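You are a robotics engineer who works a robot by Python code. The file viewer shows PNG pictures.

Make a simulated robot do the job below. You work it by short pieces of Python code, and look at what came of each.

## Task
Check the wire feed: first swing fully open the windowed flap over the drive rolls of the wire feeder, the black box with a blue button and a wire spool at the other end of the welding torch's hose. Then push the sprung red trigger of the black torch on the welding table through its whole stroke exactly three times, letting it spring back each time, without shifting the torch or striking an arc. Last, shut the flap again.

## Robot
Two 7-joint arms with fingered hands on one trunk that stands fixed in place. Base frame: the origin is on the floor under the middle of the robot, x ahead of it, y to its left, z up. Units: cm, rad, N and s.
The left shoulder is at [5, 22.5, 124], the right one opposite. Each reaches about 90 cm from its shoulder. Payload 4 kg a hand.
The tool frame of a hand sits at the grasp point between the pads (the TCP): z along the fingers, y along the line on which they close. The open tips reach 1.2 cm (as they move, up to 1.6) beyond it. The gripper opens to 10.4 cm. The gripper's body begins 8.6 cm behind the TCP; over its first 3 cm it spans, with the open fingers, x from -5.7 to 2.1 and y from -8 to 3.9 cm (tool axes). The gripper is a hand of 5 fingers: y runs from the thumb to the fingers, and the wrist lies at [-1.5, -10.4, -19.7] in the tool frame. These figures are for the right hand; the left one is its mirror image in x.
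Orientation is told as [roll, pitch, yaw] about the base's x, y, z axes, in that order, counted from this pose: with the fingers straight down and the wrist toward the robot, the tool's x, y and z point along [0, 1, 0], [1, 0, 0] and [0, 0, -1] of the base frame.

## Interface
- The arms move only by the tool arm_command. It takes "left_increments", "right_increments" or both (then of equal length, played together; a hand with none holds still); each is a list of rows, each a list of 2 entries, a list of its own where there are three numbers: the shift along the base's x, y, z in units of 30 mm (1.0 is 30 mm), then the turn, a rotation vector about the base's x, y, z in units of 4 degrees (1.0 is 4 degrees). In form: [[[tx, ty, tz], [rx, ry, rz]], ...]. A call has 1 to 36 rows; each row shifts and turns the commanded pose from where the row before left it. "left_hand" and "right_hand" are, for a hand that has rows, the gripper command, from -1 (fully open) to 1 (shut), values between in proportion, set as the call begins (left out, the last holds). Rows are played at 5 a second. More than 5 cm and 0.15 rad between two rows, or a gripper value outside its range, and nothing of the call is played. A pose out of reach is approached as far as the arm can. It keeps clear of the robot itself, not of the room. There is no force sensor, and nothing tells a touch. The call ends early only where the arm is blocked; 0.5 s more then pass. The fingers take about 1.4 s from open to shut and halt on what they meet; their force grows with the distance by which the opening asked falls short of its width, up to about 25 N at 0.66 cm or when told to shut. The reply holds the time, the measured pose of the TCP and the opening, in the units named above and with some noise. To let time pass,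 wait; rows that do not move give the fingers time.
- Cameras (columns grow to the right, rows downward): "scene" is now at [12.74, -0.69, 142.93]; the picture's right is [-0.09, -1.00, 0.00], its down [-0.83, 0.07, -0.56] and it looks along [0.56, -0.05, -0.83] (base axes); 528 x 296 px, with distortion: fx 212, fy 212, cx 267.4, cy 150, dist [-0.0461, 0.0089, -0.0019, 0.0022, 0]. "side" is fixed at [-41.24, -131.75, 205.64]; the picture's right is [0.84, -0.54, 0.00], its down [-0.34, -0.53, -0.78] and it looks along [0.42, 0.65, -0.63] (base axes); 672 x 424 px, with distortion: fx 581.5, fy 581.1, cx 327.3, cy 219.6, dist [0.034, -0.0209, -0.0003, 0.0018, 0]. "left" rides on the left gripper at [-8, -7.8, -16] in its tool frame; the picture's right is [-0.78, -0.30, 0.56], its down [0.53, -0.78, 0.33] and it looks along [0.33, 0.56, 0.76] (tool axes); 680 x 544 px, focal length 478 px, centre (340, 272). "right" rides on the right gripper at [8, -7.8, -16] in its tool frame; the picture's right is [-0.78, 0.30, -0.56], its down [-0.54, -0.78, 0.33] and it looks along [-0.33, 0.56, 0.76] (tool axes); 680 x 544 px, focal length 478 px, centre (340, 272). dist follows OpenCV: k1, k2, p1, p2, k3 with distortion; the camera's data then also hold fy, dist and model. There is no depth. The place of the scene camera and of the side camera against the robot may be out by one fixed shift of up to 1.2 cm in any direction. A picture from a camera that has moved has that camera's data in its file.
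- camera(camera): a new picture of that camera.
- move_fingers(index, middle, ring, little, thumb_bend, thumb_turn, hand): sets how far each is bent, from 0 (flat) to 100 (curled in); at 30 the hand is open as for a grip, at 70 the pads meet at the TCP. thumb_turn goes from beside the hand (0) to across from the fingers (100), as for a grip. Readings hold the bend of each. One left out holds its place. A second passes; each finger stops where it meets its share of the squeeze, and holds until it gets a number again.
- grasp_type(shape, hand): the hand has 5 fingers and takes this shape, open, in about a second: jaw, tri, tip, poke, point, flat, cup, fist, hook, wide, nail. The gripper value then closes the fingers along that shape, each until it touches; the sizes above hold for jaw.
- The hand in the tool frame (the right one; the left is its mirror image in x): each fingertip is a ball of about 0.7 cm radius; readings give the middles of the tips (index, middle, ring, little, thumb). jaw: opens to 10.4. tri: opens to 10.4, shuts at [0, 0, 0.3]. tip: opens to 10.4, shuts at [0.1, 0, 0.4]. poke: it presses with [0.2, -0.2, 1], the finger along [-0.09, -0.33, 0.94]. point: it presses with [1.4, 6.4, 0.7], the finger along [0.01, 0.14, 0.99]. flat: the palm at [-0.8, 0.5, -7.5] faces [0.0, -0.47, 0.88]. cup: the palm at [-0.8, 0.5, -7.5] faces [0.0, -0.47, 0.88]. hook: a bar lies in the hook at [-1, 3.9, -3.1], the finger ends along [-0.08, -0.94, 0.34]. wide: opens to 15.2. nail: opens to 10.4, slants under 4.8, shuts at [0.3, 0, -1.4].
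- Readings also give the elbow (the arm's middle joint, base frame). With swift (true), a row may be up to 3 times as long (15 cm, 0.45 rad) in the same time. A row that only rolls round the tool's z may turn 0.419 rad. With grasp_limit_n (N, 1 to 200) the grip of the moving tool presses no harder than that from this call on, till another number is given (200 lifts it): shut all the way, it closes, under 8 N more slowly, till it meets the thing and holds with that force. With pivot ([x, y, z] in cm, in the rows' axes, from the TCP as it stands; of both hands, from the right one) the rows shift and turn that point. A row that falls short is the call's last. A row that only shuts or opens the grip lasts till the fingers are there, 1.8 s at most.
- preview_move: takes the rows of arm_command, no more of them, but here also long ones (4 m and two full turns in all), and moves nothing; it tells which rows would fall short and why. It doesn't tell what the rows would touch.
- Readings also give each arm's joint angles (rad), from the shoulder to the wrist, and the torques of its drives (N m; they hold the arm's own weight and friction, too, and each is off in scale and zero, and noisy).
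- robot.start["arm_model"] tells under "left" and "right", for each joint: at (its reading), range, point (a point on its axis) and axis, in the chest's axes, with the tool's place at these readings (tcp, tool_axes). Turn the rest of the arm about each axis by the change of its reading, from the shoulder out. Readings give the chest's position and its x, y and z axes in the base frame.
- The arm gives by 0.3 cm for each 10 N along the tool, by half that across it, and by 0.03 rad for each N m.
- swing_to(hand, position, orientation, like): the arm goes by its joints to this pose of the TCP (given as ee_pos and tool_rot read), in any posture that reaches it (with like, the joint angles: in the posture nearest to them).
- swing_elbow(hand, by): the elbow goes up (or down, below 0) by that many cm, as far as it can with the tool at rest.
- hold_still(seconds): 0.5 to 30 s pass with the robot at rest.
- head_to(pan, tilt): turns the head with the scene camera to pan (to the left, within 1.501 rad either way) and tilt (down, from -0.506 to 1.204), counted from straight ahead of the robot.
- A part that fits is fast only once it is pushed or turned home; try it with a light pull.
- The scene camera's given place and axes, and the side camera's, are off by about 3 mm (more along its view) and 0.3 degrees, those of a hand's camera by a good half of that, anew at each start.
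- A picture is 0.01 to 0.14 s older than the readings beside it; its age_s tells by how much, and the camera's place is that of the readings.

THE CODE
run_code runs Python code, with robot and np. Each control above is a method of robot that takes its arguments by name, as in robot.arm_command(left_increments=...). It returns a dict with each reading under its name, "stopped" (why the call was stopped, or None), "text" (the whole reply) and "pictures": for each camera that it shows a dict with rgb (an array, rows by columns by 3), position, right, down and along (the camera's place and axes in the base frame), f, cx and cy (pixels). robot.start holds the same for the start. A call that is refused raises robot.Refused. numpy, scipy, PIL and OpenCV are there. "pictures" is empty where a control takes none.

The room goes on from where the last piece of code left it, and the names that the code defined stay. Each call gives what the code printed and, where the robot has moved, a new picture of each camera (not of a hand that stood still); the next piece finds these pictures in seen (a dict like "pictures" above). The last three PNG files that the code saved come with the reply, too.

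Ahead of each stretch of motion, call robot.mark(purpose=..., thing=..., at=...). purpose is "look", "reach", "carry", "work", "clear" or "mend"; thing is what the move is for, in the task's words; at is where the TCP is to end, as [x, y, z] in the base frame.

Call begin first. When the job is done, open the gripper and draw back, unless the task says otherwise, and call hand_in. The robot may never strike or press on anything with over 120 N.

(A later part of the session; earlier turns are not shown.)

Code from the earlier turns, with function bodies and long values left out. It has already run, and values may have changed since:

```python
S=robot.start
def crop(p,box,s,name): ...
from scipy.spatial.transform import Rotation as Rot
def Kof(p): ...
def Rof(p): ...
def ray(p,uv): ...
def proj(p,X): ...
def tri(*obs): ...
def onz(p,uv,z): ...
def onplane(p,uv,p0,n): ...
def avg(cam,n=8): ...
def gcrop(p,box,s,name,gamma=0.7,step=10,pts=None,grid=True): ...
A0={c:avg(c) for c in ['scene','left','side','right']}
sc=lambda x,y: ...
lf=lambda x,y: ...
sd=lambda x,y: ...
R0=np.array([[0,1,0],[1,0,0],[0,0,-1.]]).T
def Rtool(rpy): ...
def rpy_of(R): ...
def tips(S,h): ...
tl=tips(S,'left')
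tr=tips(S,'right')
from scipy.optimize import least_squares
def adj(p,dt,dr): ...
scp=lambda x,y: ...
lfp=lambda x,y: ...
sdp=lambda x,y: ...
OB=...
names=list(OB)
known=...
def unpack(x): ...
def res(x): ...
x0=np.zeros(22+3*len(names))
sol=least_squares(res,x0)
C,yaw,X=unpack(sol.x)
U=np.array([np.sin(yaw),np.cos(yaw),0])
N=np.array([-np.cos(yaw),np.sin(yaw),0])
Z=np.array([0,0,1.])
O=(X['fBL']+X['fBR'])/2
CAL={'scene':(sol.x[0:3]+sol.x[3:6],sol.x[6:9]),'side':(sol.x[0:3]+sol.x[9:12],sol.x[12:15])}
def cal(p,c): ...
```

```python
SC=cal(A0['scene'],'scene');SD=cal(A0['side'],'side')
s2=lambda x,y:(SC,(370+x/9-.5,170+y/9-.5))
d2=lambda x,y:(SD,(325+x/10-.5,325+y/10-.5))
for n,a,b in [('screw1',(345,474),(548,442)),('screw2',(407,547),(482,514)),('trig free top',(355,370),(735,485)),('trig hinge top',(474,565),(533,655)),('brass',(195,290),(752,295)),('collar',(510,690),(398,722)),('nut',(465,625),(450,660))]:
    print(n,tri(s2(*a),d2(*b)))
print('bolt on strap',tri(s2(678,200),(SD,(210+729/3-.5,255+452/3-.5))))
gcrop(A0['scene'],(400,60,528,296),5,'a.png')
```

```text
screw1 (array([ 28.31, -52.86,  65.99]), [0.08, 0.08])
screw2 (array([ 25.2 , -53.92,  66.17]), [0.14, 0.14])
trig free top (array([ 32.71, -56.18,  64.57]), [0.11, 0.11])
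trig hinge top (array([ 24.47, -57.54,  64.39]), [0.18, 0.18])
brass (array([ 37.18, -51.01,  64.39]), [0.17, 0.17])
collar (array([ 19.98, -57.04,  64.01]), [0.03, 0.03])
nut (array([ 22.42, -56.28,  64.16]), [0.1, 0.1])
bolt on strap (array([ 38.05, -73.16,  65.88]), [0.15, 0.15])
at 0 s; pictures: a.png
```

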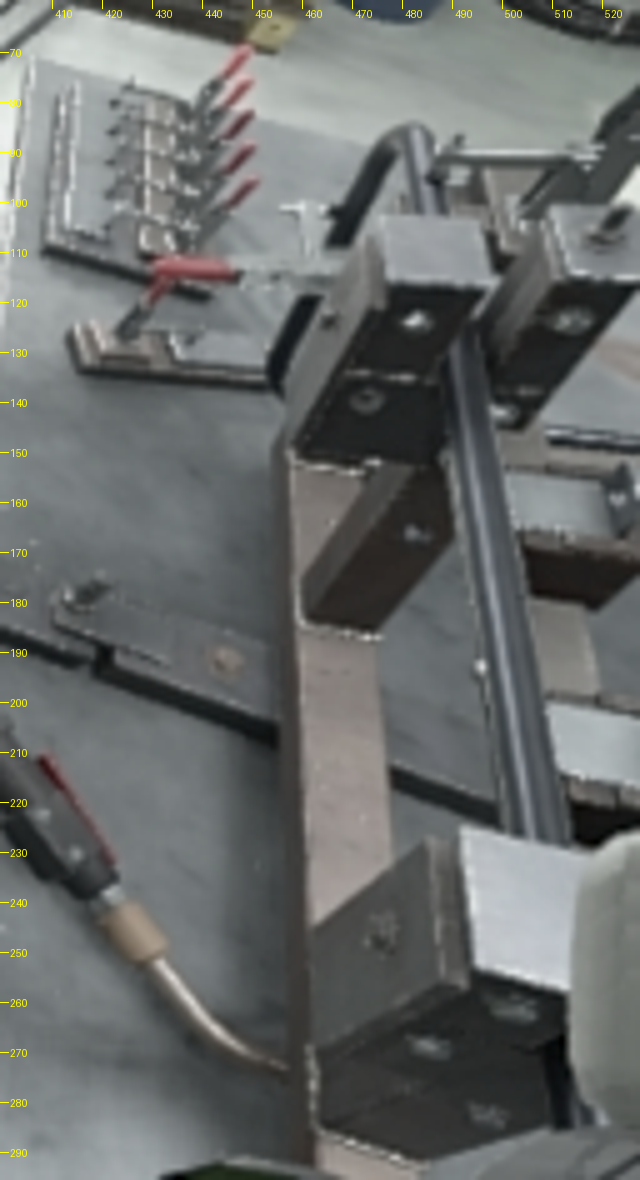

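```python
s3=lambda x,y:(SC,(400+x/5-.5,60+y/5-.5))
d3=lambda x,y:(SD,(210+x/3-.5,255+y/3-.5))
for n,a,b in [('tower1 top far-left',(461,827),(388,66)),('tower1 top near-left',(467,985),(322,67)),('tower2 top near-left',(386,282),(764,56)),('tower2 top far-left',(382,216),(826,55)),('tower2b bolt',(610,225),(828,72)),('tower2b side bolt',(570,320),(830,131)),('red handle tip',(155,266),(940,178))]:
    print(n,tri(s3(*a),d3(*b)))
gcrop(A0['side'],(270,265,420,370),8,'a.png')
gcrop(A0['side'],(420,260,590,400),7,'b.png')
```

```text
tower1 top far-left (array([ 18.75, -45.03, 101.87]), [0.01, 0.01])
tower1 top near-left (array([ 13.78, -41.89, 101.62]), [0.34, 0.34])
tower2 top near-left (array([ 46.48, -61.08, 101.62]), [0.02, 0.02])
tower2 top far-left (array([ 51.03, -63.87, 101.79]), [0.16, 0.16])
tower2b bolt (array([ 45.26, -68.56, 106.53]), [0.06, 0.06])
tower2b side bolt (array([ 43.98, -70.58, 101.52]), [0.76, 0.76])
red handle tip (array([ 64.28, -69.4 ,  83.51]), [0.15, 0.15])
at 0 s; pictures: a.png, b.png
```

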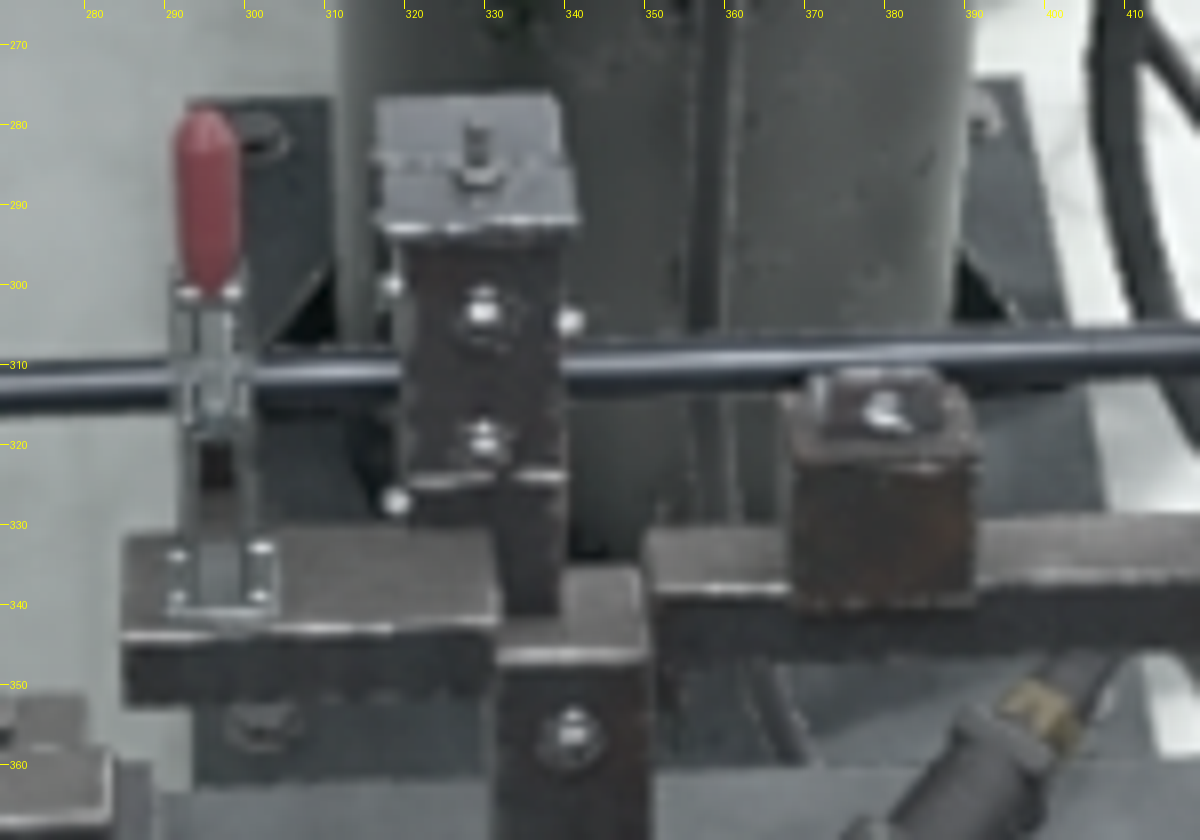

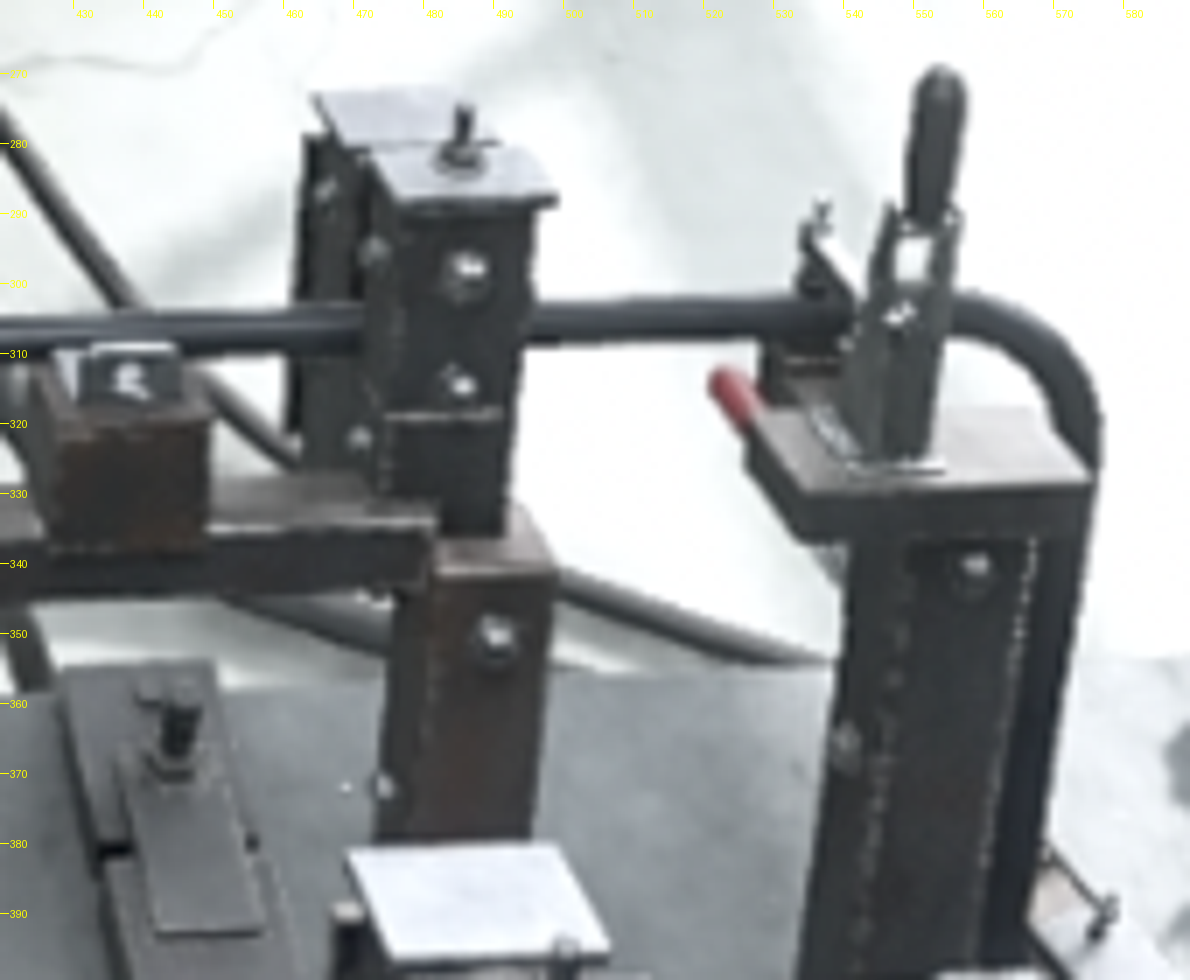

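```python
Aa=np.array([np.cos(np.radians(30)),-.5,0]);Bb=np.array([.5,np.cos(np.radians(30)),0])
def ab(P): P=np.array(P);return np.round([P@Aa,P@Bb,P[2]],1)
def fab(a,b,z): return a*Aa+b*Bb+z*Z
def onb(p,uv,b): return ab(onplane(p,uv,b*Bb,Bb))
def ona(p,uv,a): return ab(onplane(p,uv,a*Aa,Aa))
for n,uv in [('t2 base near-left',(293,462)),('t2 mid near-left',(345,375)),('t2 base near right',(380,470)),('post base near-left',(303,622)),('post base near-right',(380,637)),('t1 base far-left',(312,925)),('t1 base near-left',(318,1060)),('t1 base2',(322,1130)),('beam bottom edge',(280,700))]:
    print(n,'| a-fixed',[ona(*s3(*uv),a) for a in ([71] if n[:2]=='t2' else [38.5,33] if n[:2]=='t1' else [])],'| b=-30',onb(*s3(*uv),-30),'b=-35',onb(*s3(*uv),-35),'b=-45',onb(*s3(*uv),-45))
print('table edge',[ab(onz(SD,uv,62)) for uv in [(355,361),(420,359),(510,357.5)]],[ab(onz(SC,uv,62)) for uv in [(391,170),(374,294)]])
print('pink beam in side',[ab(onz(SD,(420,411),z)) for z in (66,70,74)])
print('cross beam in side',[ab(onz(SD,(360,331),z)) for z in (80,85,90)])
print('tube',[onb(SD,(400,308.5),b) for b in (-33,-36,-39)],[onb(SC,(499,190),b) for b in (-33,-36,-39)])
```

```text
t2 base near-left | a-fixed [array([ 71. , -34.9,  86.8])] | b=-30 [ 63.8 -30.   93.7] b=-35 [ 71.1 -35.   86.8] b=-45 [ 85.7 -45.   72.9]
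t2 mid near-left | a-fixed [array([ 71. , -32.5,  94.7])] | b=-30 [ 67.1 -30.   97.9] b=-35 [ 74.9 -35.   91.5] b=-45 [ 90.5 -45.   78.9]
t2 base near right | a-fixed [array([ 71. , -39. ,  88.4])] | b=-30 [ 59.  -30.   99.4] b=-35 [ 65.7 -35.   93.3] b=-45 [ 79.  -45.   81.1]
post base near-left | a-fixed [] | b=-30 [ 52.7 -30.   93.8] b=-35 [ 58.5 -35.   86.9] b=-45 [ 70.  -45.   73.1]
post base near-right | a-fixed [] | b=-30 [ 49.5 -30.   98.4] b=-35 [ 54.8 -35.   92.2] b=-45 [ 65.4 -45.   79.7]
t1 base far-left | a-fixed [array([ 38.5, -32.7,  89.8]), array([ 33. , -24.9, 100.6])] | b=-30 [ 36.6 -30.   93.5] b=-35 [ 40.1 -35.   86.6] b=-45 [ 47.2 -45.   72.7]
t1 base near-left | a-fixed [array([ 38.5, -44.3,  73.9]), array([ 33. , -34.1,  87.9])] | b=-30 [ 30.8 -30.   93.6] b=-35 [ 33.5 -35.   86.7] b=-45 [ 38.9 -45.   72.8]
t1 base2 | a-fixed [array([ 38.5, -52.5,  62.5]), array([ 33. , -40.7,  78.9])] | b=-30 [ 28.  -30.   93.7] b=-35 [ 30.3 -35.   86.8] b=-45 [ 35. -45.  73.]
beam bottom edge | a-fixed [] | b=-30 [ 48.8 -30.   92. ] b=-35 [ 54.  -35.   84.8] b=-45 [ 64.5 -45.   70.5]
table edge [array([ 44.5, -25.6,  62. ]), array([ 64.2, -25.8,  62. ]), array([ 91.4, -26.4,  62. ])] [array([ 74. , -24.6,  62. ]), array([ 24.3, -25.7,  62. ])]
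pink beam in side [array([ 60.2, -45.9,  66. ]), array([ 59.3, -48.4,  70. ]), array([ 58.5, -51. ,  74. ])]
cross beam in side [array([ 45. , -29.2,  80. ]), array([ 44.4, -33.4,  85. ]), array([ 43.8, -37.6,  90. ])]
tube [array([ 54.5, -33. ,  92.9]), array([ 53.8, -36. ,  96.2]), array([ 53.1, -39. ,  99.5])] [array([ 48.8, -33. , 100.8]), array([ 51.7, -36. ,  97.5]), array([ 54.6, -39. ,  94.2])]
at 0 s; pictures: none, as the robot has not moved
```

```python
def uwz(P): P=np.array(P)-O;return np.round([P@U,P@N,P[2]],1)
print('can',tri((SC,(61,160)),(SD,(268,127))),'lid',tri((SC,(112,125.5)),(SD,(322,133))))
r=tri((SC,(110+632/5,965/5)),(SD,(290+143/5,50+918/5)));print('pedestal bolt',r,uwz(r[0]))
r=tri((SC,(110+783/5,705/5)),(SD,(290+510/5,50+905/5)));print('pedestal bolt2',r,uwz(r[0]))
print('sq plate corner',uwz(onz(SC,(110+243/5,878/5),r[0][2]-3)),uwz(onz(C['left'],(437,372),r[0][2]-3)))
print('disc front',[uwz(onz(C['left'],uv,86.6)) for uv in [(450,272),(520,305),(600,313),(670,295)]],[uwz(onz(SC,uv,86.6)) for uv in [(175,146),(190,154),(206,156.5),(222,154)]])
AM=robot.start['arm_model'];CH=np.array([0,0,124.])
def fk(h,q):
    m=AM[h];R=np.eye(3);t=np.zeros(3);pts=[]
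    for i in range(7):
        p=np.array(m['point'][i]);ax=np.array(m['axis'][i]);ax=ax/np.linalg.norm(ax)
        pts.append(R@p+t+CH)
        Ri=Rot.from_rotvec(ax*(q[i]-m['at'][i])).as_matrix()
        t=t+R@(p-Ri@p);R=R@Ri
    return R@np.array(m['tcp'])+t+CH,R@np.array(m['tool_axes']).T,np.array(pts)
def ik(h,P,R,q0,elbow=None,we=.02):
    lo,hi=np.array(AM[h]['range']).T
    def f(q):
        p,r,pts=fk(h,q);e=[p-P,Rot.from_matrix(r@R.T).as_rotvec()*30,(q-q0)*.05]
        if elbow is not None:e.append((pts[3]-elbow)*we)
        return np.concatenate(e)
    s=least_squares(f,np.clip(q0,lo+.03,hi-.03),bounds=(lo+.02,hi-.02));return s.x,np.linalg.norm(s.fun[:6])
CMD={h:(np.array(S[h+'_ee_pos']),Rtool(S[h+'_tool_rot'])) for h in['left','right']}
def rows_from(start,poses):
    p,R=start;out=[]
    for P,Q in poses:
        out.append([((P-p)/3).tolist(),(Rot.from_matrix(Q@R.T).as_rotvec()/np.radians(4)).tolist()]);p,R=P,Q
    return out
def Rflap(down):  # pinch line along the hinge, fingers toward the feeder, tilted down by 'down' degrees
    d=np.radians(down);z=-N*np.cos(d)-Z*np.sin(d);return np.array([np.cross(U,z),U,z]).T
HW,HZ=-0.2,0.0
def onflap(u,w,z,th):
    t=np.radians(th);w-=HW;z-=HZ
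    return O+U*u+N*(HW+w*np.cos(t)+z*np.sin(t))+Z*(HZ+z*np.cos(t)-w*np.sin(t))
poses=[(onflap(0,7,17,0),Rflap(35))]+[(onflap(0,1.3,13.6,th),Rflap(35-th*.75)) for th in (0,20,40,60,80,100,115)]
print(robot.preview_move(left_increments=rows_from(CMD['left'],poses))['text'])
q=np.array(S['left_joint angles'])
for P,R in poses:
    q,e=ik('left',P,R,q);pts=fk('left',q)[2];print(P.round(1),q.round(2),round(e,2),'elbow',pts[3].round(0),'wrist',pts[5].round(0),uwz(pts[5]))
```

```text
can (array([67.7 , 87.48, 65.62]), [0.16, 0.16]) lid (array([88.22, 71.92, 63.56]), [0.15, 0.15])
pedestal bolt (array([46.29,  8.82, 64.88]), [0.09, 0.09]) [-16.9   6.9 -23.5]
pedestal bolt2 (array([70.03, -5.24, 65.36]), [0.02, 0.02]) [-17.2 -20.7 -23. ]
sq plate corner [ 18.4  13.6 -26. ] [ 18.6  12.9 -26. ]
disc front [array([ 7.9,  5. , -1.8]), array([ 0.3,  8.3, -1.8]), array([-6.5,  8.6, -1.8]), array([-11.4,   6.8,  -1.8])] [array([ 2.7,  8. , -1.8]), array([-3.7,  8.4, -1.8]), array([-9. ,  7.1, -1.8]), array([-13.1,   4.1,  -1.8])]
left hand would fall short: row 1, 2, 3, 4, 5, 6, 7, 8 (row 1: joint 1, 7 at its end (1 is at the shoulder); short by 1.0 cm and 0.07 rad; another posture of the arm reaches the last pose)
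left fingertips at the last pose, as now bent (base frame): [[53.4, 31.1, 81.9], [54.7, 30.5, 80.9], [55.6, 30.0, 79.5], [55.5, 29.8, 77.1], [47.9, 20.7, 81.4]]
[ 54.7  23.5 105.4] [-1.13  2.09  0.84  2.32  0.36 -1.23  2.98] 2.67 elbow [ 22.  52. 131.] wrist [ 35.  25. 118.] [-8.7 24.4 29.5]
[ 59.6  20.7 102. ] [-1.13  2.27  0.81  2.12  0.48 -1.12  2.98] 5.49 elbow [ 27.  48. 133.] wrist [ 41.  23. 117.] [-7.4 18.4 28.9]
[ 55.7  22.9 100.6] [-1.13  1.92  0.77  2.3   0.17 -1.01  2.98] 10.3 elbow [ 18.  55. 128.] wrist [ 34.  29. 116.] [-5.  27.5 27.4]
[52.3 24.8 97.8] [-0.18  0.63 -0.33  2.14 -0.79 -0.72  2.81] 0.0 elbow [ 2. 43. 96.] wrist [30. 26. 98.] [-10.4  29.5   9.7]
[50.1 26.2 93.9] [-0.31 -0.12  0.21  1.92 -0.79  0.16  2.43] 0.0 elbow [-4. 19. 90.] wrist [28. 27. 89.] [-10.4  31.5   0.6]
[49.1 26.7 89.3] [-0.19 -0.28  0.42  1.58 -0.57  0.67  2.25] 0.0 elbow [ 0. 14. 90.] wrist [29. 26. 80.] [-10.4  30.7  -8.8]
[49.5 26.5 84.5] [ 0.01 -0.25  0.52  1.12 -0.4   1.11  2.17] 0.0 elbow [ 7. 15. 90.] wrist [32. 24. 71.] [-10.4  27.1 -17.7]
[50.8 25.7 81.3] [ 0.27 -0.15  0.58  0.53 -0.31  1.52  2.13] 0.0 elbow [16. 18. 91.] wrist [36. 22. 65.] [-10.4  22.7 -23.4]
at 0 s; pictures: scene, side
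```

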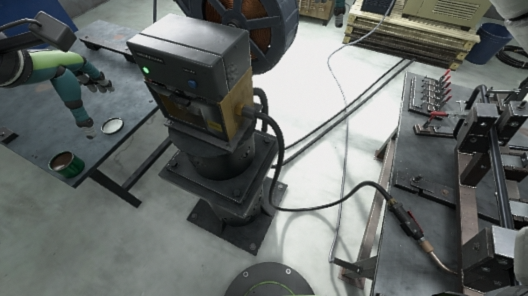

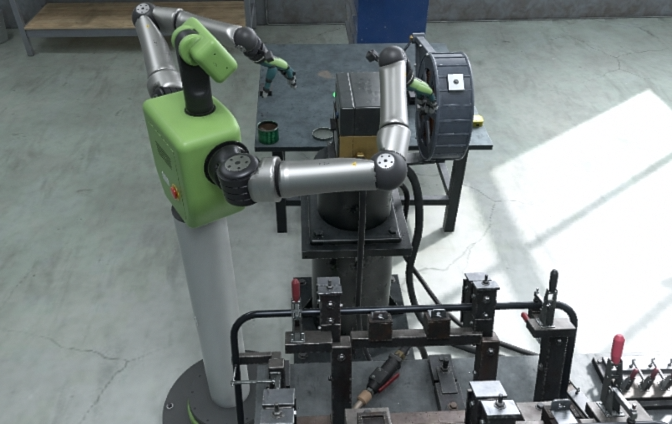

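```python
rng=np.random.default_rng(0)
def allik(h,P,R,n=40):
    lo,hi=np.array(AM[h]['range']).T;out=[]
    for i in range(n):
        q,e=ik(h,P,R,rng.uniform(lo,hi))
        q,e=ik(h,P,R,q)
        if e<.05: out.append(q)
    return out
def margin(h,q):
    lo,hi=np.array(AM[h]['range']).T;return np.minimum(q-lo,hi-q).min()
for P,R in [(onflap(0,7,17,0),Rflap(35)),(onflap(0,1.3,13.6,0),Rflap(35)),(onflap(0,1.3,13.6,0),Rflap(20))]:
    print('---')
    for q in sorted(allik('left',P,R,24),key=lambda q:fk('left',q)[2][3][2]):
        print(q.round(2),fk('left',q)[2][3].round(0),round(margin('left',q),2))
```

```text
---
[ 0.24 -0.38  0.22  2.32 -0.26 -1.33  0.89] [15. 10. 93.] 0.02
[ 0.24 -0.38  0.22  2.32 -0.26 -1.33  0.89] [15. 10. 93.] 0.02
[ 0.52  0.91 -0.67  2.32  0.09 -1.48  2.3 ] [ 18.  49. 105.] 0.19
[ 1.21  1.11 -1.48  2.32  0.2  -1.41  2.73] [ 21.  53. 118.] 0.19
[ 1.72  1.07 -2.05  2.32  0.24 -1.36  2.98] [ 23.  52. 126.] 0.02
[ 2.12  0.86 -2.54  2.32  0.28 -1.28 -2.98] [ 26.  48. 135.] 0.02
[-0.85  2.53  0.34  2.32  0.29 -1.19 -2.68] [ 28.  42. 142.] 0.03
---
[ 0.22 -0.17  0.03  2.12  2.84  1.23 -1.92] [15. 17. 91.] 0.02
[ 0.22 -0.17  0.03  2.12  2.84  1.23 -1.92] [15. 17. 91.] 0.02
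[ 0.22 -0.19  0.04  2.12  2.84  1.23 -1.95] [15. 16. 91.] 0.02
[ 0.28  0.29 -0.27  2.12 -0.19 -1.35  1.71] [16. 32. 92.] 0.39
[ 0.24 -0.38  0.17  2.12 -0.33 -1.17  0.99] [15. 10. 93.] 0.02
[ 0.24 -0.38  0.17  2.12 -0.33 -1.17  0.99] [15. 10. 93.] 0.02
[ 0.59  0.76 -0.78  2.12 -0.   -1.41  2.3 ] [ 21.  46. 103.] 0.39
[ 0.76  0.86 -1.    2.12  0.05 -1.41  2.46] [ 22.  48. 107.] 0.39
[ 1.05  0.94 -1.35  2.12  0.12 -1.39  2.67] [ 25.  50. 113.] 0.34
[ 1.12  0.94 -1.43  2.12  0.13 -1.38  2.71] [ 25.  50. 115.] 0.29
[ 1.17  0.95 -1.49  2.12  0.14 -1.38  2.74] [ 25.  50. 116.] 0.26
[ 1.51  0.92 -1.89  2.12  0.2  -1.34  2.96] [ 28.  49. 122.] 0.04
[ 1.99  0.68 -2.5   2.12 -2.84  1.23  0.25] [ 31.  43. 134.] 0.02
[ 1.99  0.68 -2.5   2.12 -2.84  1.23  0.25] [ 31.  43. 134.] 0.02
[ 1.99  0.68 -2.5   2.12 -2.84  1.23  0.25] [ 31.  43. 134.] 0.02
[-1.09  2.55  0.54  2.12 -2.83  1.2   0.36] [ 32.  41. 136.] 0.02
[-1.09  2.55  0.54  2.12 -2.83  1.2   0.36] [ 32.  41. 136.] 0.02
---
[ 0.09 -0.19  0.08  2.12 -0.18 -0.89  1.31] [10. 16. 90.] 0.21
[ 0.13  0.26 -0.22  2.12 -0.28 -1.    1.88] [11. 31. 91.] 0.4
[ 0.12 -0.38  0.21  2.12 -0.12 -0.86  1.04] [11. 10. 92.] 0.02
[ 0.12 -0.38  0.21  2.12 -0.12 -0.86  1.04] [11. 10. 92.] 0.02
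[ 0.12 -0.38  0.21  2.12 -0.12 -0.86  1.04] [11. 10. 92.] 0.02
[ 0.12 -0.38  0.21  2.12 -0.12 -0.86  1.04] [11. 10. 92.] 0.02
[ 0.22  0.52 -0.42  2.12  2.84  1.09 -0.94] [13. 39. 94.] 0.02
[ 0.22  0.52 -0.42  2.12  2.84  1.09 -0.94] [13. 39. 94.] 0.02
[ 0.22  0.52 -0.42  2.12  2.84  1.09 -0.94] [13. 39. 94.] 0.02
[ 0.22  0.52 -0.43  2.12  2.84  1.09 -0.94] [13. 39. 94.] 0.02
[ 0.99  0.97 -1.44  2.12 -0.21 -1.28  2.98] [ 23.  50. 112.] 0.02
[ 0.99  0.97 -1.44  2.12 -0.21 -1.28  2.98] [ 23.  50. 112.] 0.02
[ 0.99  0.97 -1.44  2.12 -0.21 -1.28  2.98] [ 23.  50. 112.] 0.02
[ 1.49  0.92 -2.04  2.12 -0.13 -1.34 -2.98] [ 28.  49. 121.] 0.02
[ 1.88  0.68 -2.55  2.12 -0.03 -1.37 -2.59] [ 32.  44. 131.] 0.02
at 0 s; pictures: none, as the robot has not moved
```

```python
HANDL=np.array([[-.6,5.9,1],[4.3,5.7,-1.2],[0,-6,1],[-8,-7.8,-16],[-2.4,7,-6],[5.8,7,-6],[1.5,-10.4,-19.7]])
q0=np.array(S['left_joint angles'])
Ppre=onflap(0,9,19,0);Rpre=Rflap(35)
for el in ([15,42,98],[17,47,103],[19,51,110]):
    q1,e=ik('left',Ppre,Rpre,np.array([.5,.7,-.6,2.3,0,-1.45,2.1]),elbow=np.array(el),we=.05);q1,e=ik('left',Ppre,Rpre,q1)
    print('goal',q1.round(2),e,Ppre.round(1))
    for s in np.linspace(0,1,9):
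        p,R,pts=fk('left',q0+(q1-q0)*s);H=p+HANDL@R.T
        print('  ',p.round(1),uwz(p),'min w',min(uwz(h)[1] for h in H),'elbow',pts[3].round(0))
```

```text
goal [ 0.29  0.63 -0.28  2.39  0.04 -1.55  1.92] 3.3097529909793207e-08 [ 52.9  24.5 107.4]
   [ 43.3  28.3 116. ] [-1.5 19.2 27.7] min w 12.1 elbow [ 11.  54. 139.]
   [ 44.5  32.5 114.9] [ 2.8 20.3 26.5] min w 14.3 elbow [  9.  56. 133.]
   [ 45.4  35.6 113.1] [ 5.8 21.  24.7] min w 16.4 elbow [  7.  57. 128.]
   [ 46.3  37.1 110.9] [ 7.7 21.  22.5] min w 17.5 elbow [  7.  57. 122.]
   [ 47.4  37.2 108.7] [ 8.3 20.1 20.3] min w 17.2 elbow [  7.  56. 116.]
   [ 48.8  35.8 106.9] [ 7.7 18.3 18.5] min w 15.9 elbow [  8.  54. 110.]
   [ 50.2  33.  105.9] [ 6.1 15.6 17.5] min w 13.7 elbow [ 10.  51. 105.]
   [ 51.7  29.2 106. ] [ 3.4 12.4 17.6] min w 10.9 elbow [ 12.  47. 100.]
   [ 52.9  24.5 107.4] [-0.  9. 19.] min w 7.8 elbow [15. 43. 97.]
goal [ 0.39  0.84 -0.46  2.39  0.11 -1.53  2.15] 1.2241402207765752e-07 [ 52.9  24.5 107.4]
   [ 43.3  28.3 116. ] [-1.5 19.2 27.7] min w 12.1 elbow [ 11.  54. 139.]
   [ 44.4  32.6 114.8] [ 2.7 20.4 26.5] min w 14.5 elbow [  9.  56. 134.]
   [ 45.2  35.6 113. ] [ 5.8 21.2 24.7] min w 16.6 elbow [  8.  57. 129.]
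   [ 46.1  37.2 110.9] [ 7.6 21.3 22.5] min w 17.9 elbow [  7.  57. 124.]
   [ 47.2  37.3 108.8] [ 8.2 20.4 20.4] min w 17.7 elbow [  7.  57. 119.]
   [ 48.5  35.9 107. ] [ 7.7 18.5 18.7] min w 16.4 elbow [  8.  56. 114.]
   [ 50.1  33.2 106.1] [ 6.1 15.8 17.7] min w 14.1 elbow [ 10.  54. 110.]
   [ 51.7  29.3 106.1] [ 3.5 12.5 17.7] min w 11.1 elbow [ 13.  51. 106.]
   [ 52.9  24.5 107.4] [-0.  9. 19.] min w 7.8 elbow [ 16.  48. 102.]
goal [ 0.64  1.05 -0.78  2.39  0.18 -1.49  2.42] 1.5153348289837989e-07 [ 52.9  24.5 107.4]
   [ 43.3  28.3 116. ] [-1.5 19.2 27.7] min w 12.1 elbow [ 11.  54. 139.]
   [ 44.3  32.8 114.8] [ 2.9 20.7 26.4] min w 14.8 elbow [  9.  56. 135.]
   [ 45.  36. 113.] [ 6.  21.6 24.6] min w 17.2 elbow [  7.  57. 131.]
   [ 45.8  37.6 110.9] [ 7.8 21.8 22.6] min w 18.8 elbow [  7.  57. 127.]
   [ 46.9  37.7 108.9] [ 8.4 20.9 20.5] min w 18.5 elbow [  7.  57. 123.]
   [ 48.3  36.3 107.2] [ 7.9 18.9 18.8] min w 17.1 elbow [  9.  57. 119.]
   [ 50.   33.5 106.2] [ 6.3 16.1 17.9] min w 14.6 elbow [ 11.  56. 115.]
   [ 51.6  29.5 106.3] [ 3.6 12.6 17.9] min w 11.4 elbow [ 14.  54. 112.]
   [ 52.9  24.5 107.4] [-0.  9. 19.] min w 7.8 elbow [ 17.  52. 110.]
at 0 s; pictures: none, as the robot has not moved
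```

```python
Ppre=onflap(0,7,17.6,0);Rpre=Rflap(35)
q1,e=ik('left',Ppre,Rpre,np.array([.5,.7,-.6,2.3,0,-1.45,2.1]),elbow=np.array([17,45,100]),we=.05);q1,e=ik('left',Ppre,Rpre,q1)
robot.mark(purpose='reach',thing='windowed flap of the wire feeder',at=Ppre.round(1).tolist())
r=robot.grasp_type(shape='tip',hand='left');print(r['left_fingertips'],r['left_bend'])
r=robot.swing_to(hand='left',position=Ppre.tolist(),orientation=rpy_of(Rpre).tolist(),like=q1.tolist())
CMD['left']=(Ppre,Rpre)
print(r['text']);print(Ppre,rpy_of(Rpre),q1)
```

```text
[[-0.09, 5.8, 0.32], [0.95, -0.28, -4.29], [2.51, -0.91, -5.01], [3.69, -0.79, -5.66], [0.0, -5.86, 0.21]] [31.0, 90.0, 92.0, 92.0, 30.0, 97.0]
clock: 3.7
left_ee_pos: [54.67, 23.46, 105.86]
left_tool_rot: [-0.963, 0.002, 1.05]
left_finger_gap: 10.4
left_shape: tip
left_bend: [30.0, 93.0, 95.0, 96.0, 30.0, 97.0]
left_fingertips: [[-0.05, 5.81, 0.18], [0.91, -0.32, -4.65], [2.47, -0.68, -5.53], [3.58, -0.87, -6.21], [0.03, -5.96, 0.17]]
left_joint angles: [0.62, 0.96, -0.778, 2.323, 0.122, -1.482, 2.377]
left_joint torques: [10.82, 7.23, 6.32, 2.96, -1.05, 0.51, -0.01]
left_elbow: [18.42, 50.35, 107.63]
right_ee_pos: [61.45, -17.65, 123.08]
right_tool_rot: [0.001, 0.001, 0.089]
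right_finger_gap: 10.35
right_shape: jaw
right_bend: [30.0, 30.0, 30.0, 30.0, 30.0, 97.0]
right_fingertips: [[0.64, 5.82, 0.38], [-1.13, 5.91, 0.5], [-2.84, 5.93, 0.04], [-4.32, 5.72, -1.92], [-0.03, -5.99, 0.19]]
right_joint angles: [1.71, 0.698, -1.216, 1.616, 1.227, -1.559, 0.773]
right_joint torques: [17.18, -2.16, 7.95, -0.3, -0.54, 0.64, -0.1]
right_elbow: [32.64, -43.36, 128.45]
chest position: [0.04, 0.08, 124.07]
chest axes: [[1.0, 0.0, 0.0], [0.0, 1.0, 0.0], [0.0, 0.0, 1.0]]
head pan, tilt: [-0.089, 0.979]
[ 54.67029753  23.49972748 105.97527841] [-9.59931089e-01  2.22044605e-16  1.04791998e+00] [ 0.37478367  0.73263334 -0.44789714  2.32416895  0.04119279 -1.50638012
  2.07850747]
at 4 s; pictures: scene, left, side
```

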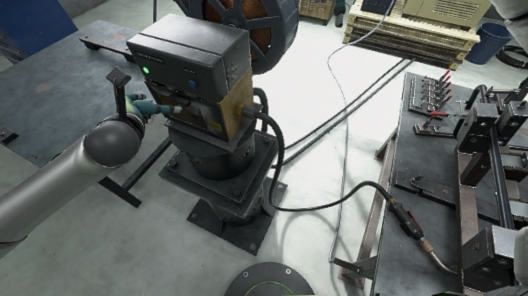

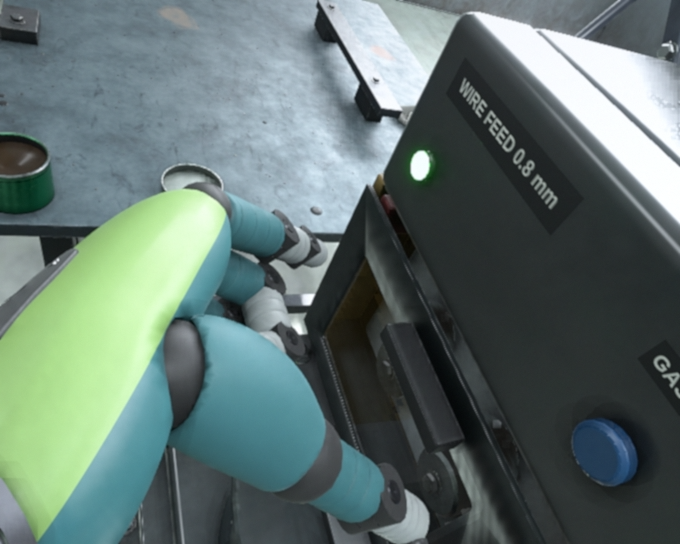

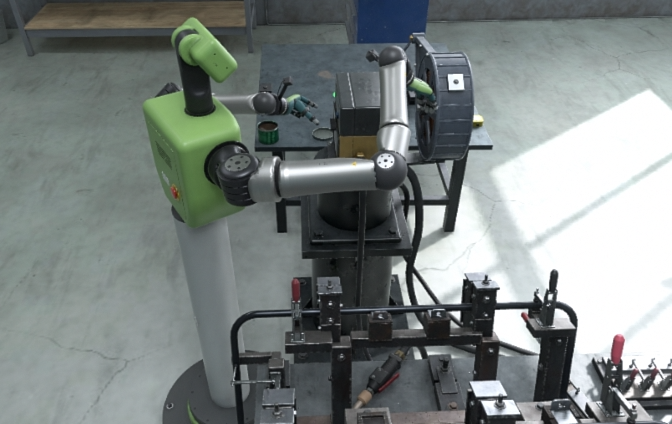

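```python
L1=avg('left',6)
pts=proj(L1,[X[n] for n in['toL','toR','tiL','tiR','boR','fTL','fBL','green','blue','wTL']]+list(tips(r,'left')))
print(pts.round(1))
gcrop(L1,(290,280,530,544),4.5,'a.png',pts=pts,step=20)
gcrop(L1,(260,130,480,370),4.5,'b.png',pts=pts,step=20)
```

```text
[[393.  325.5]
 [444.7 444.7]
 [418.  320.5]
 [472.2 437.2]
 [435.2 451.5]
 [373.2 182.7]
 [307.5 318.3]
 [426.4 162.1]
 [606.3 451.1]
 [370.2 257. ]
 [312.2 248.8]
 [251.2 350.4]
 [199.7 377.7]
 [160.  395.8]
 [403.1 513.8]]
at 4 s; pictures: a.png, b.png
```

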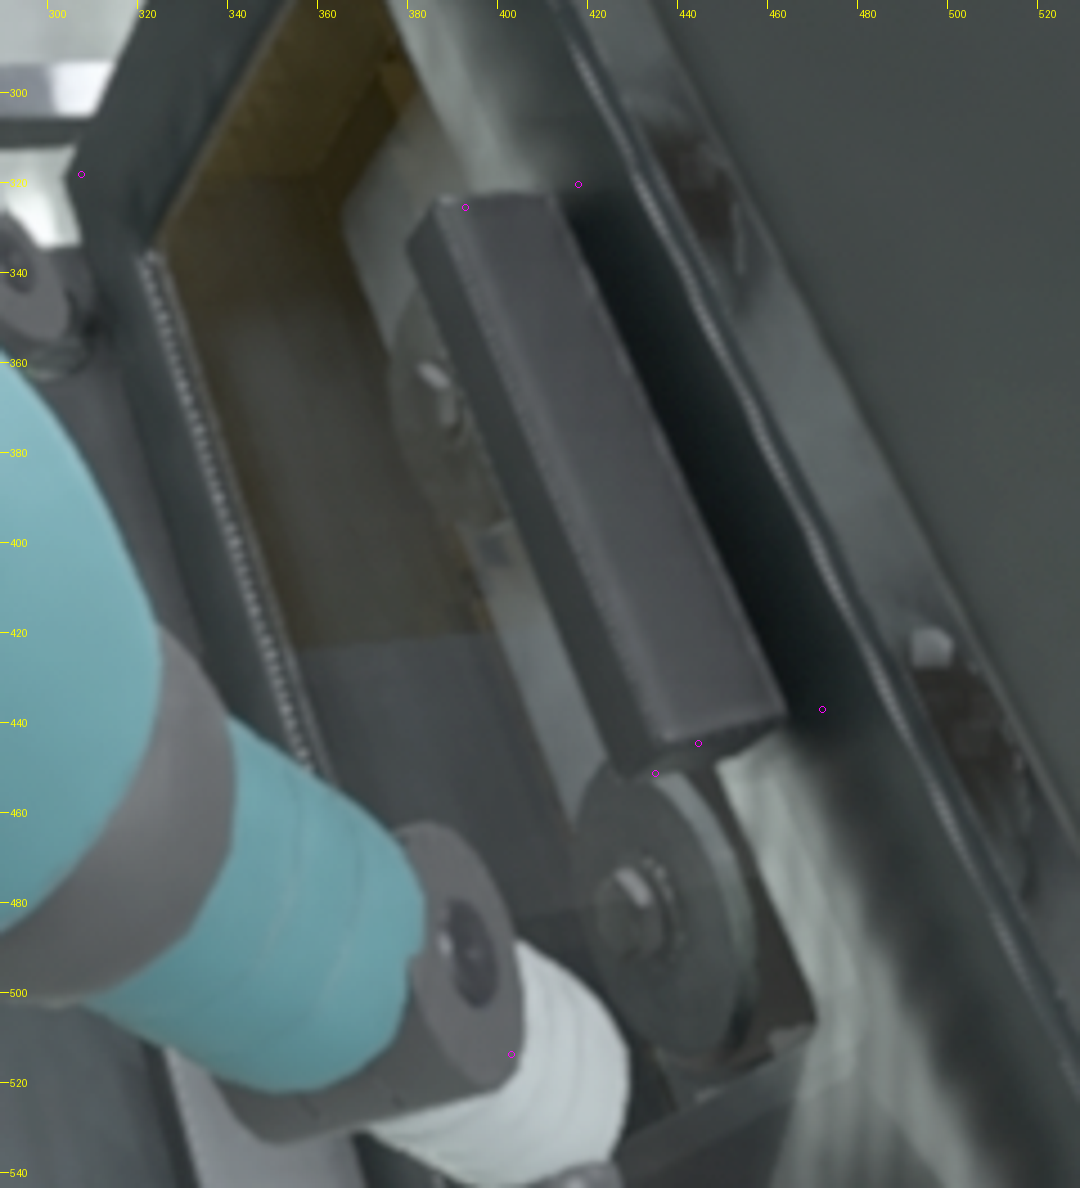

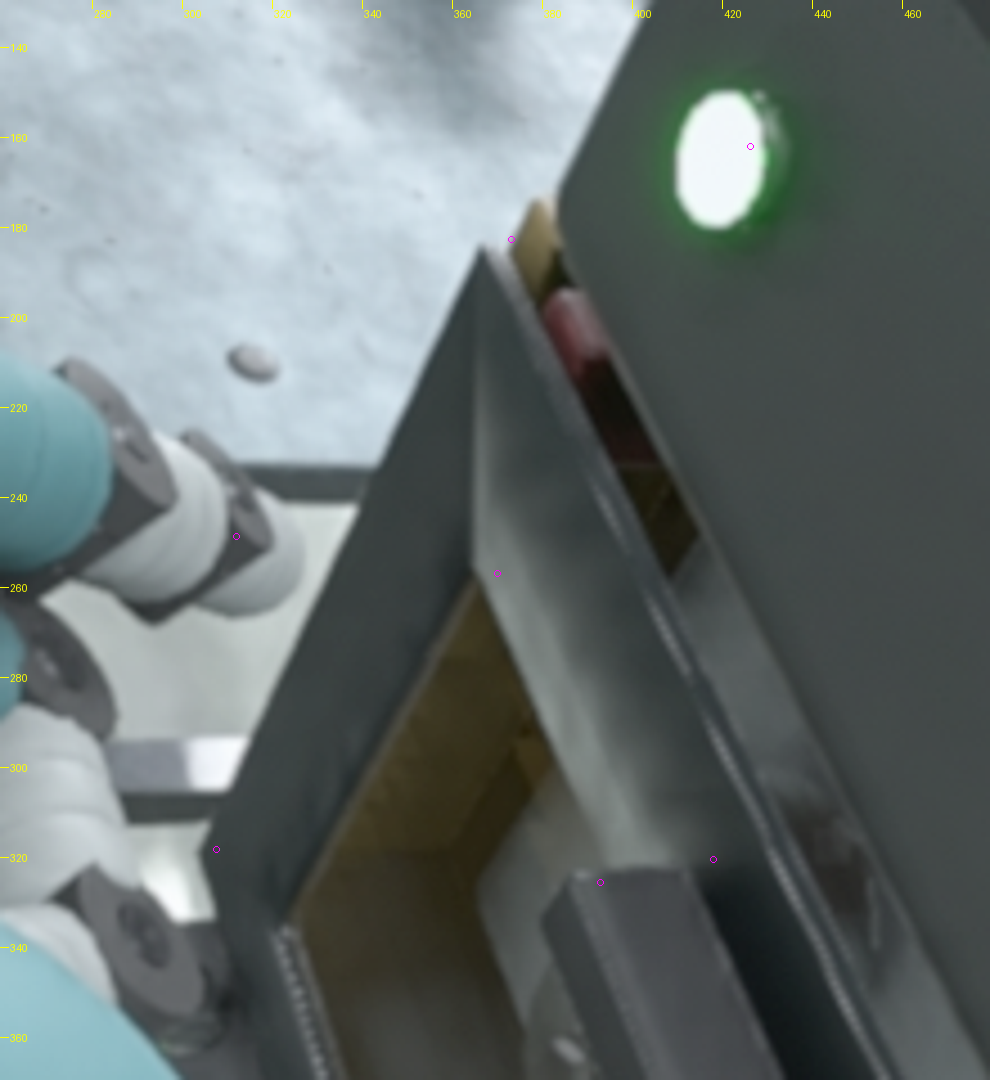

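```python
la=lambda x,y:('left1',(290+x/4.5-.5,280+y/4.5-.5))
lb=lambda x,y:('left1',(260+x/4.5-.5,130+y/4.5-.5))
for n,o in [('toL',la(440,198)),('toR',la(662,728)),('tiL',la(553,194)),('tiR',la(787,713)),('boR',la(622,780)),('fTL',lb(484,249)),('fBL',la(66,178)),('green',lb(720,159)),('wTL',lb(474,570)),('blue',('left1',(600,453.5)))]:
    OB[n].append(o)
Rl0=Rtool(S['left_tool_rot']);Rl1=Rtool(r['left_tool_rot'])
def unpack(x):
    C={'scene':adj(A0['scene'],x[0:3]+x[3:6],x[6:9]),'side':adj(A0['side'],x[0:3]+x[9:12],x[12:15]),'left':adj(A0['left'],Rl0@x[15:18],Rl0@x[18:21]),'left1':adj(L1,Rl1@x[15:18],Rl1@x[18:21])}
    return C,x[21],{n:x[22+3*i:25+3*i] for i,n in enumerate(names)}
known2=known+[('left1',lb(252,562),tips(r,'left')[0])][:0]
def res(x):
    C,yaw,X=unpack(x);r=[x[0:3]/.6,x[3:6]/.25,x[6:9]/.004,x[9:12]/.25,x[12:15]/.004,x[15:18]/.15,x[18:21]/.003]
    for n in names:
        for c,uv in OB[n]: r.append((proj(C[c],X[n])[0]-uv)/{'scene':.6,'left':1,'left1':1.2,'side':.6}[c])
    for c,uv,P in known: r.append((proj(C[c],P)[0]-uv)/.7)
    U=np.array([np.sin(yaw),np.cos(yaw),0]);N=np.array([-np.cos(yaw),np.sin(yaw),0]);Z=np.array([0,0,1.])
    e=[]
    for a,b in[('fTL','fTR'),('fBL','fBR'),('wTL','wTR'),('toL','toR'),('tiL','tiR'),('pFL','pFR'),('topFL','topFR')]:
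        e+= [(X[a]-X[b])@N,(X[a]-X[b])@Z]
    for a,b in[('fTL','fBL'),('fTR','fBR'),('lTL','lBL'),('toR','boR'),('wTR','wBR'),('seamR','yseam')]:
        e+= [(X[a]-X[b])@U,(X[a]-X[b])@N*.5]
    e+=[(X['toR']-X['tiR'])@Z,(X['toR']-X['tiR'])@U,(X['lTL']-X['fTL'])@N*.5]
    r.append(np.array(e)/.1);r.append([(yaw-np.radians(30.1))/.006])
    return np.concatenate(r)
x1=sol.x.copy();x1[15:21]=0
sol=least_squares(res,x1);C,yaw,X=unpack(sol.x);print(sol.cost,sol.x[:21].round(3),np.degrees(yaw))
U=np.array([np.sin(yaw),np.cos(yaw),0]);N=np.array([-np.cos(yaw),np.sin(yaw),0])
Oold=O;O=(X['fBL']+X['fBR'])/2;print(O,O-Oold)
for n in names: print(n,X[n].round(2),'u,w,z',np.round([(X[n]-O)@U,(X[n]-O)@N,X[n][2]-O[2]],2))
CAL={'scene':(sol.x[0:3]+sol.x[3:6],sol.x[6:9]),'side':(sol.x[0:3]+sol.x[9:12],sol.x[12:15])}
```

```text
29.468697537504305 [-0.006  0.021  0.26  -0.013  0.053  0.088  0.003  0.001 -0.002  0.012
 -0.049 -0.042 -0.002 -0.    -0.001 -0.125 -0.092  0.137  0.002 -0.
 -0.001] 29.941916379502278
[60.71094526 20.01765827 88.12989831] [-0.02405701  0.0135504  -0.2453801 ]
green [ 65.37  28.18 108.31] u,w,z [ 9.4   0.04 20.18]
blue [ 57.29  14.57 108.81] u,w,z [-6.43  0.25 20.68]
fTL [ 67.08  31.21 103.78] u,w,z [12.88  0.07 15.65]
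fBL [67.14 31.21 88.14] u,w,z [1.29e+01 1.00e-02 1.00e-02]
wTL [ 65.27  28.33 100.55] u,w,z [ 9.48  0.2  12.42]
wBR [57.26 14.8  91.28] u,w,z [-6.24  0.38  3.15]
wTR [ 57.43  14.69 100.57] u,w,z [-6.25  0.18 12.44]
lTL [57.16 13.83 96.09] u,w,z [-7.14 -0.01  7.96]
lBL [57.07 13.88 92.72] u,w,z [-7.14  0.09  4.59]
bolt [64.34 29.06 88.39] u,w,z [9.65 1.37 0.26]
pFL [64.64 31.41 87.2 ] u,w,z [11.83  2.29 -0.93]
toL [ 60.82  23.76 102.17] u,w,z [ 3.3   1.78 14.04]
toR [ 57.53  18.04 102.23] u,w,z [-3.3   1.77 14.1 ]
tiR [ 58.9   17.22 102.25] u,w,z [-3.33  0.18 14.12]
tiL [ 62.19  22.96 102.25] u,w,z [ 3.29  0.19 14.12]
boR [ 57.46  18.01 101.3 ] u,w,z [-3.36  1.82 13.17]
fTR [ 54.3    8.88 103.9 ] u,w,z [-1.285e+01 -1.000e-02  1.577e+01]
fBR [54.28  8.83 88.12] u,w,z [-1.29e+01 -1.00e-02 -1.00e-02]
topFR [ 54.51   7.9  115.38] u,w,z [-13.6   -0.68  27.25]
seamR [ 58.81   6.   114.87] u,w,z [-13.09  -5.35  26.74]
yseam [ 58.88   5.96 104.19] u,w,z [-13.1   -5.43  16.06]
yFR [ 54.36   8.05 104.87] u,w,z [-13.54  -0.47  16.74]
pFR [50.9   7.63 87.18] u,w,z [-15.64   2.32  -0.95]
topFL [ 67.54  30.39 115.44] u,w,z [12.4  -0.74 27.31]
at 4 s; pictures: none, as the robot has not moved
```

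```python
from scipy.spatial.transform import Slerp
def ease(n): 
    s=np.arange(1,n+1)/n;return .35*s+.65*(s*s*(3-2*s))
def line(start,end,n):
    sl=Slerp([0,1],Rot.from_matrix([start[1],end[1]]))
    return [(start[0]+(end[0]-start[0])*s,sl(min(s,1)).as_matrix()) for s in ease(n)]
def play(h,poses,grip=None,**kw):
    a={h+'_increments':rows_from(CMD[h],poses)}
    if grip is not None:a[h+'_hand']=grip
    r=robot.arm_command(**a,**kw);CMD[h]=poses[-1]
    show(r,h);return r
def show(r,h):
    P,R=CMD[h];Rm=Rtool(r[h+'_tool_rot'])
    print('t',r['clock'],'stopped',r['stopped'],'pos',r[h+'_ee_pos'],'err',(np.array(r[h+'_ee_pos'])-P).round(2),Rot.from_matrix(Rm@R.T).as_rotvec().round(3),'gap',r[h+'_finger_gap'])
    print('  tips',r[h+'_fingertips'],'bend',r[h+'_bend']);print('  q',r[h+'_joint angles'],'tau',r[h+'_joint torques'],'elbow',r[h+'_elbow'])
def gv(gap): return 1-2*gap/10.4
def fl(P): P=np.array(P)-O;return np.round([P@U,P@N,P[2]],2)
Rg=Rflap(35);Pc=onflap(0,1.25,13.63,0)
Pg=Pc-Rg@np.array([0,0,.9])
robot.mark(purpose='reach',thing='tab of the windowed flap',at=Pg.round(1).tolist())
r=play('left',line(CMD['left'],(Pg,Rg),8),grip=gv(8.4))
print([fl(t) for t in tips(r,'left')])
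```

```text
t 5.8 stopped None pos [59.05, 20.97, 102.41] err [ 0.06 -0.04  0.13] [-0.003 -0.002  0.002] gap 8.45
  tips [[-0.01, 4.87, 0.4], [0.91, -0.32, -4.65], [2.47, -0.68, -5.53], [3.65, -0.91, -6.27], [0.03, -5.0, 0.27]] bend [38.0, 93.0, 95.0, 96.0, 37.0, 98.0]
  q [0.648, 0.824, -0.857, 2.147, 0.026, -1.417, 2.367] tau [12.37, 5.67, 5.99, 3.6, -1.09, 0.52, 0.01] elbow [20.92, 47.48, 104.86]
[array([ 4.87,  1.59, 14.05]), array([-0.33,  6.25, 16.19]), array([-0.69,  7.86, 15.41]), array([-0.93,  9.14, 14.87]), array([-5.  ,  1.7 , 14.11])]
at 6 s; pictures: scene, left, side
```

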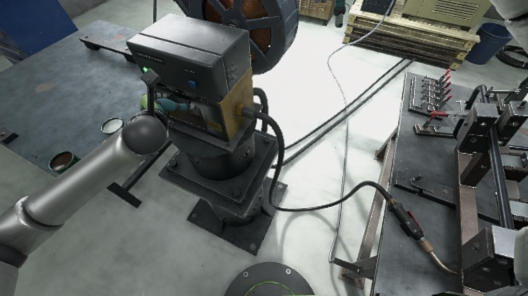

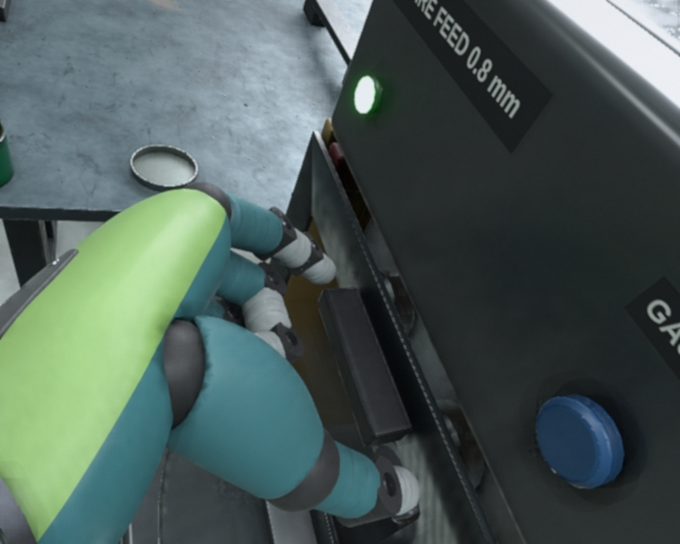

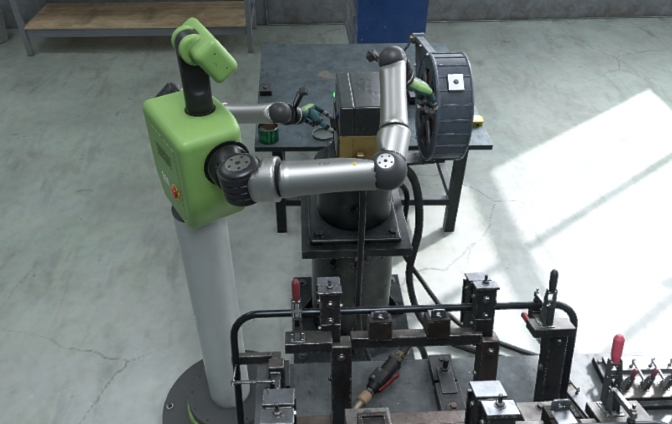

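```python
Pg=CMD['left'][0]+Rg@np.array([0,0,.55])-Z*.08
r=play('left',line(CMD['left'],(Pg,Rg),2))
print([fl(t) for t in tips(r,'left')])
r=play('left',[CMD['left']],grip=1,grasp_limit_n=15)
print([fl(t) for t in tips(r,'left')])
```

```text
t 6.7 stopped None pos [59.41, 20.85, 102.0] err [0.03 0.07 0.12] [-0.003 -0.002  0.002] gap 8.45
  tips [[-0.01, 4.87, 0.4], [0.91, -0.32, -4.65], [2.47, -0.68, -5.53], [3.65, -0.91, -6.27], [0.03, -5.0, 0.27]] bend [38.0, 93.0, 95.0, 96.0, 37.0, 98.0]
  q [0.646, 0.812, -0.86, 2.128, 0.017, -1.407, 2.367] tau [13.42, 5.03, 6.18, 3.46, -0.98, 0.52, -0.04] elbow [21.16, 46.76, 104.74]
[array([ 4.94,  1.22, 13.64]), array([-0.25,  5.88, 15.78]), array([-0.62,  7.49, 15.  ]), array([-0.85,  8.77, 14.46]), array([-4.93,  1.33, 13.7 ])]
t 8.8 stopped None pos [59.43, 20.88, 102.02] err [0.05 0.1  0.14] [ 0.    -0.004  0.002] gap 6.71
  tips [[-0.02, 4.22, 0.42], [0.89, -0.35, -5.23], [2.53, -0.7, -6.11], [3.6, -0.77, -6.68], [0.03, -3.69, 0.3]] bend [42.0, 97.0, 99.0, 100.0, 47.0, 100.0]
  q [0.646, 0.812, -0.86, 2.128, 0.016, -1.408, 2.367] tau [13.14, 4.82, 5.78, 4.02, -0.89, 0.42, -0.05] elbow [21.16, 46.76, 104.74]
[array([ 4.33,  1.19, 13.68]), array([-0.26,  6.34, 16.15]), array([-0.61,  8.  , 15.3 ]), array([-0.68,  9.08, 14.75]), array([-3.58,  1.3 , 13.69])]
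at 9 s; pictures: scene, left, side
```

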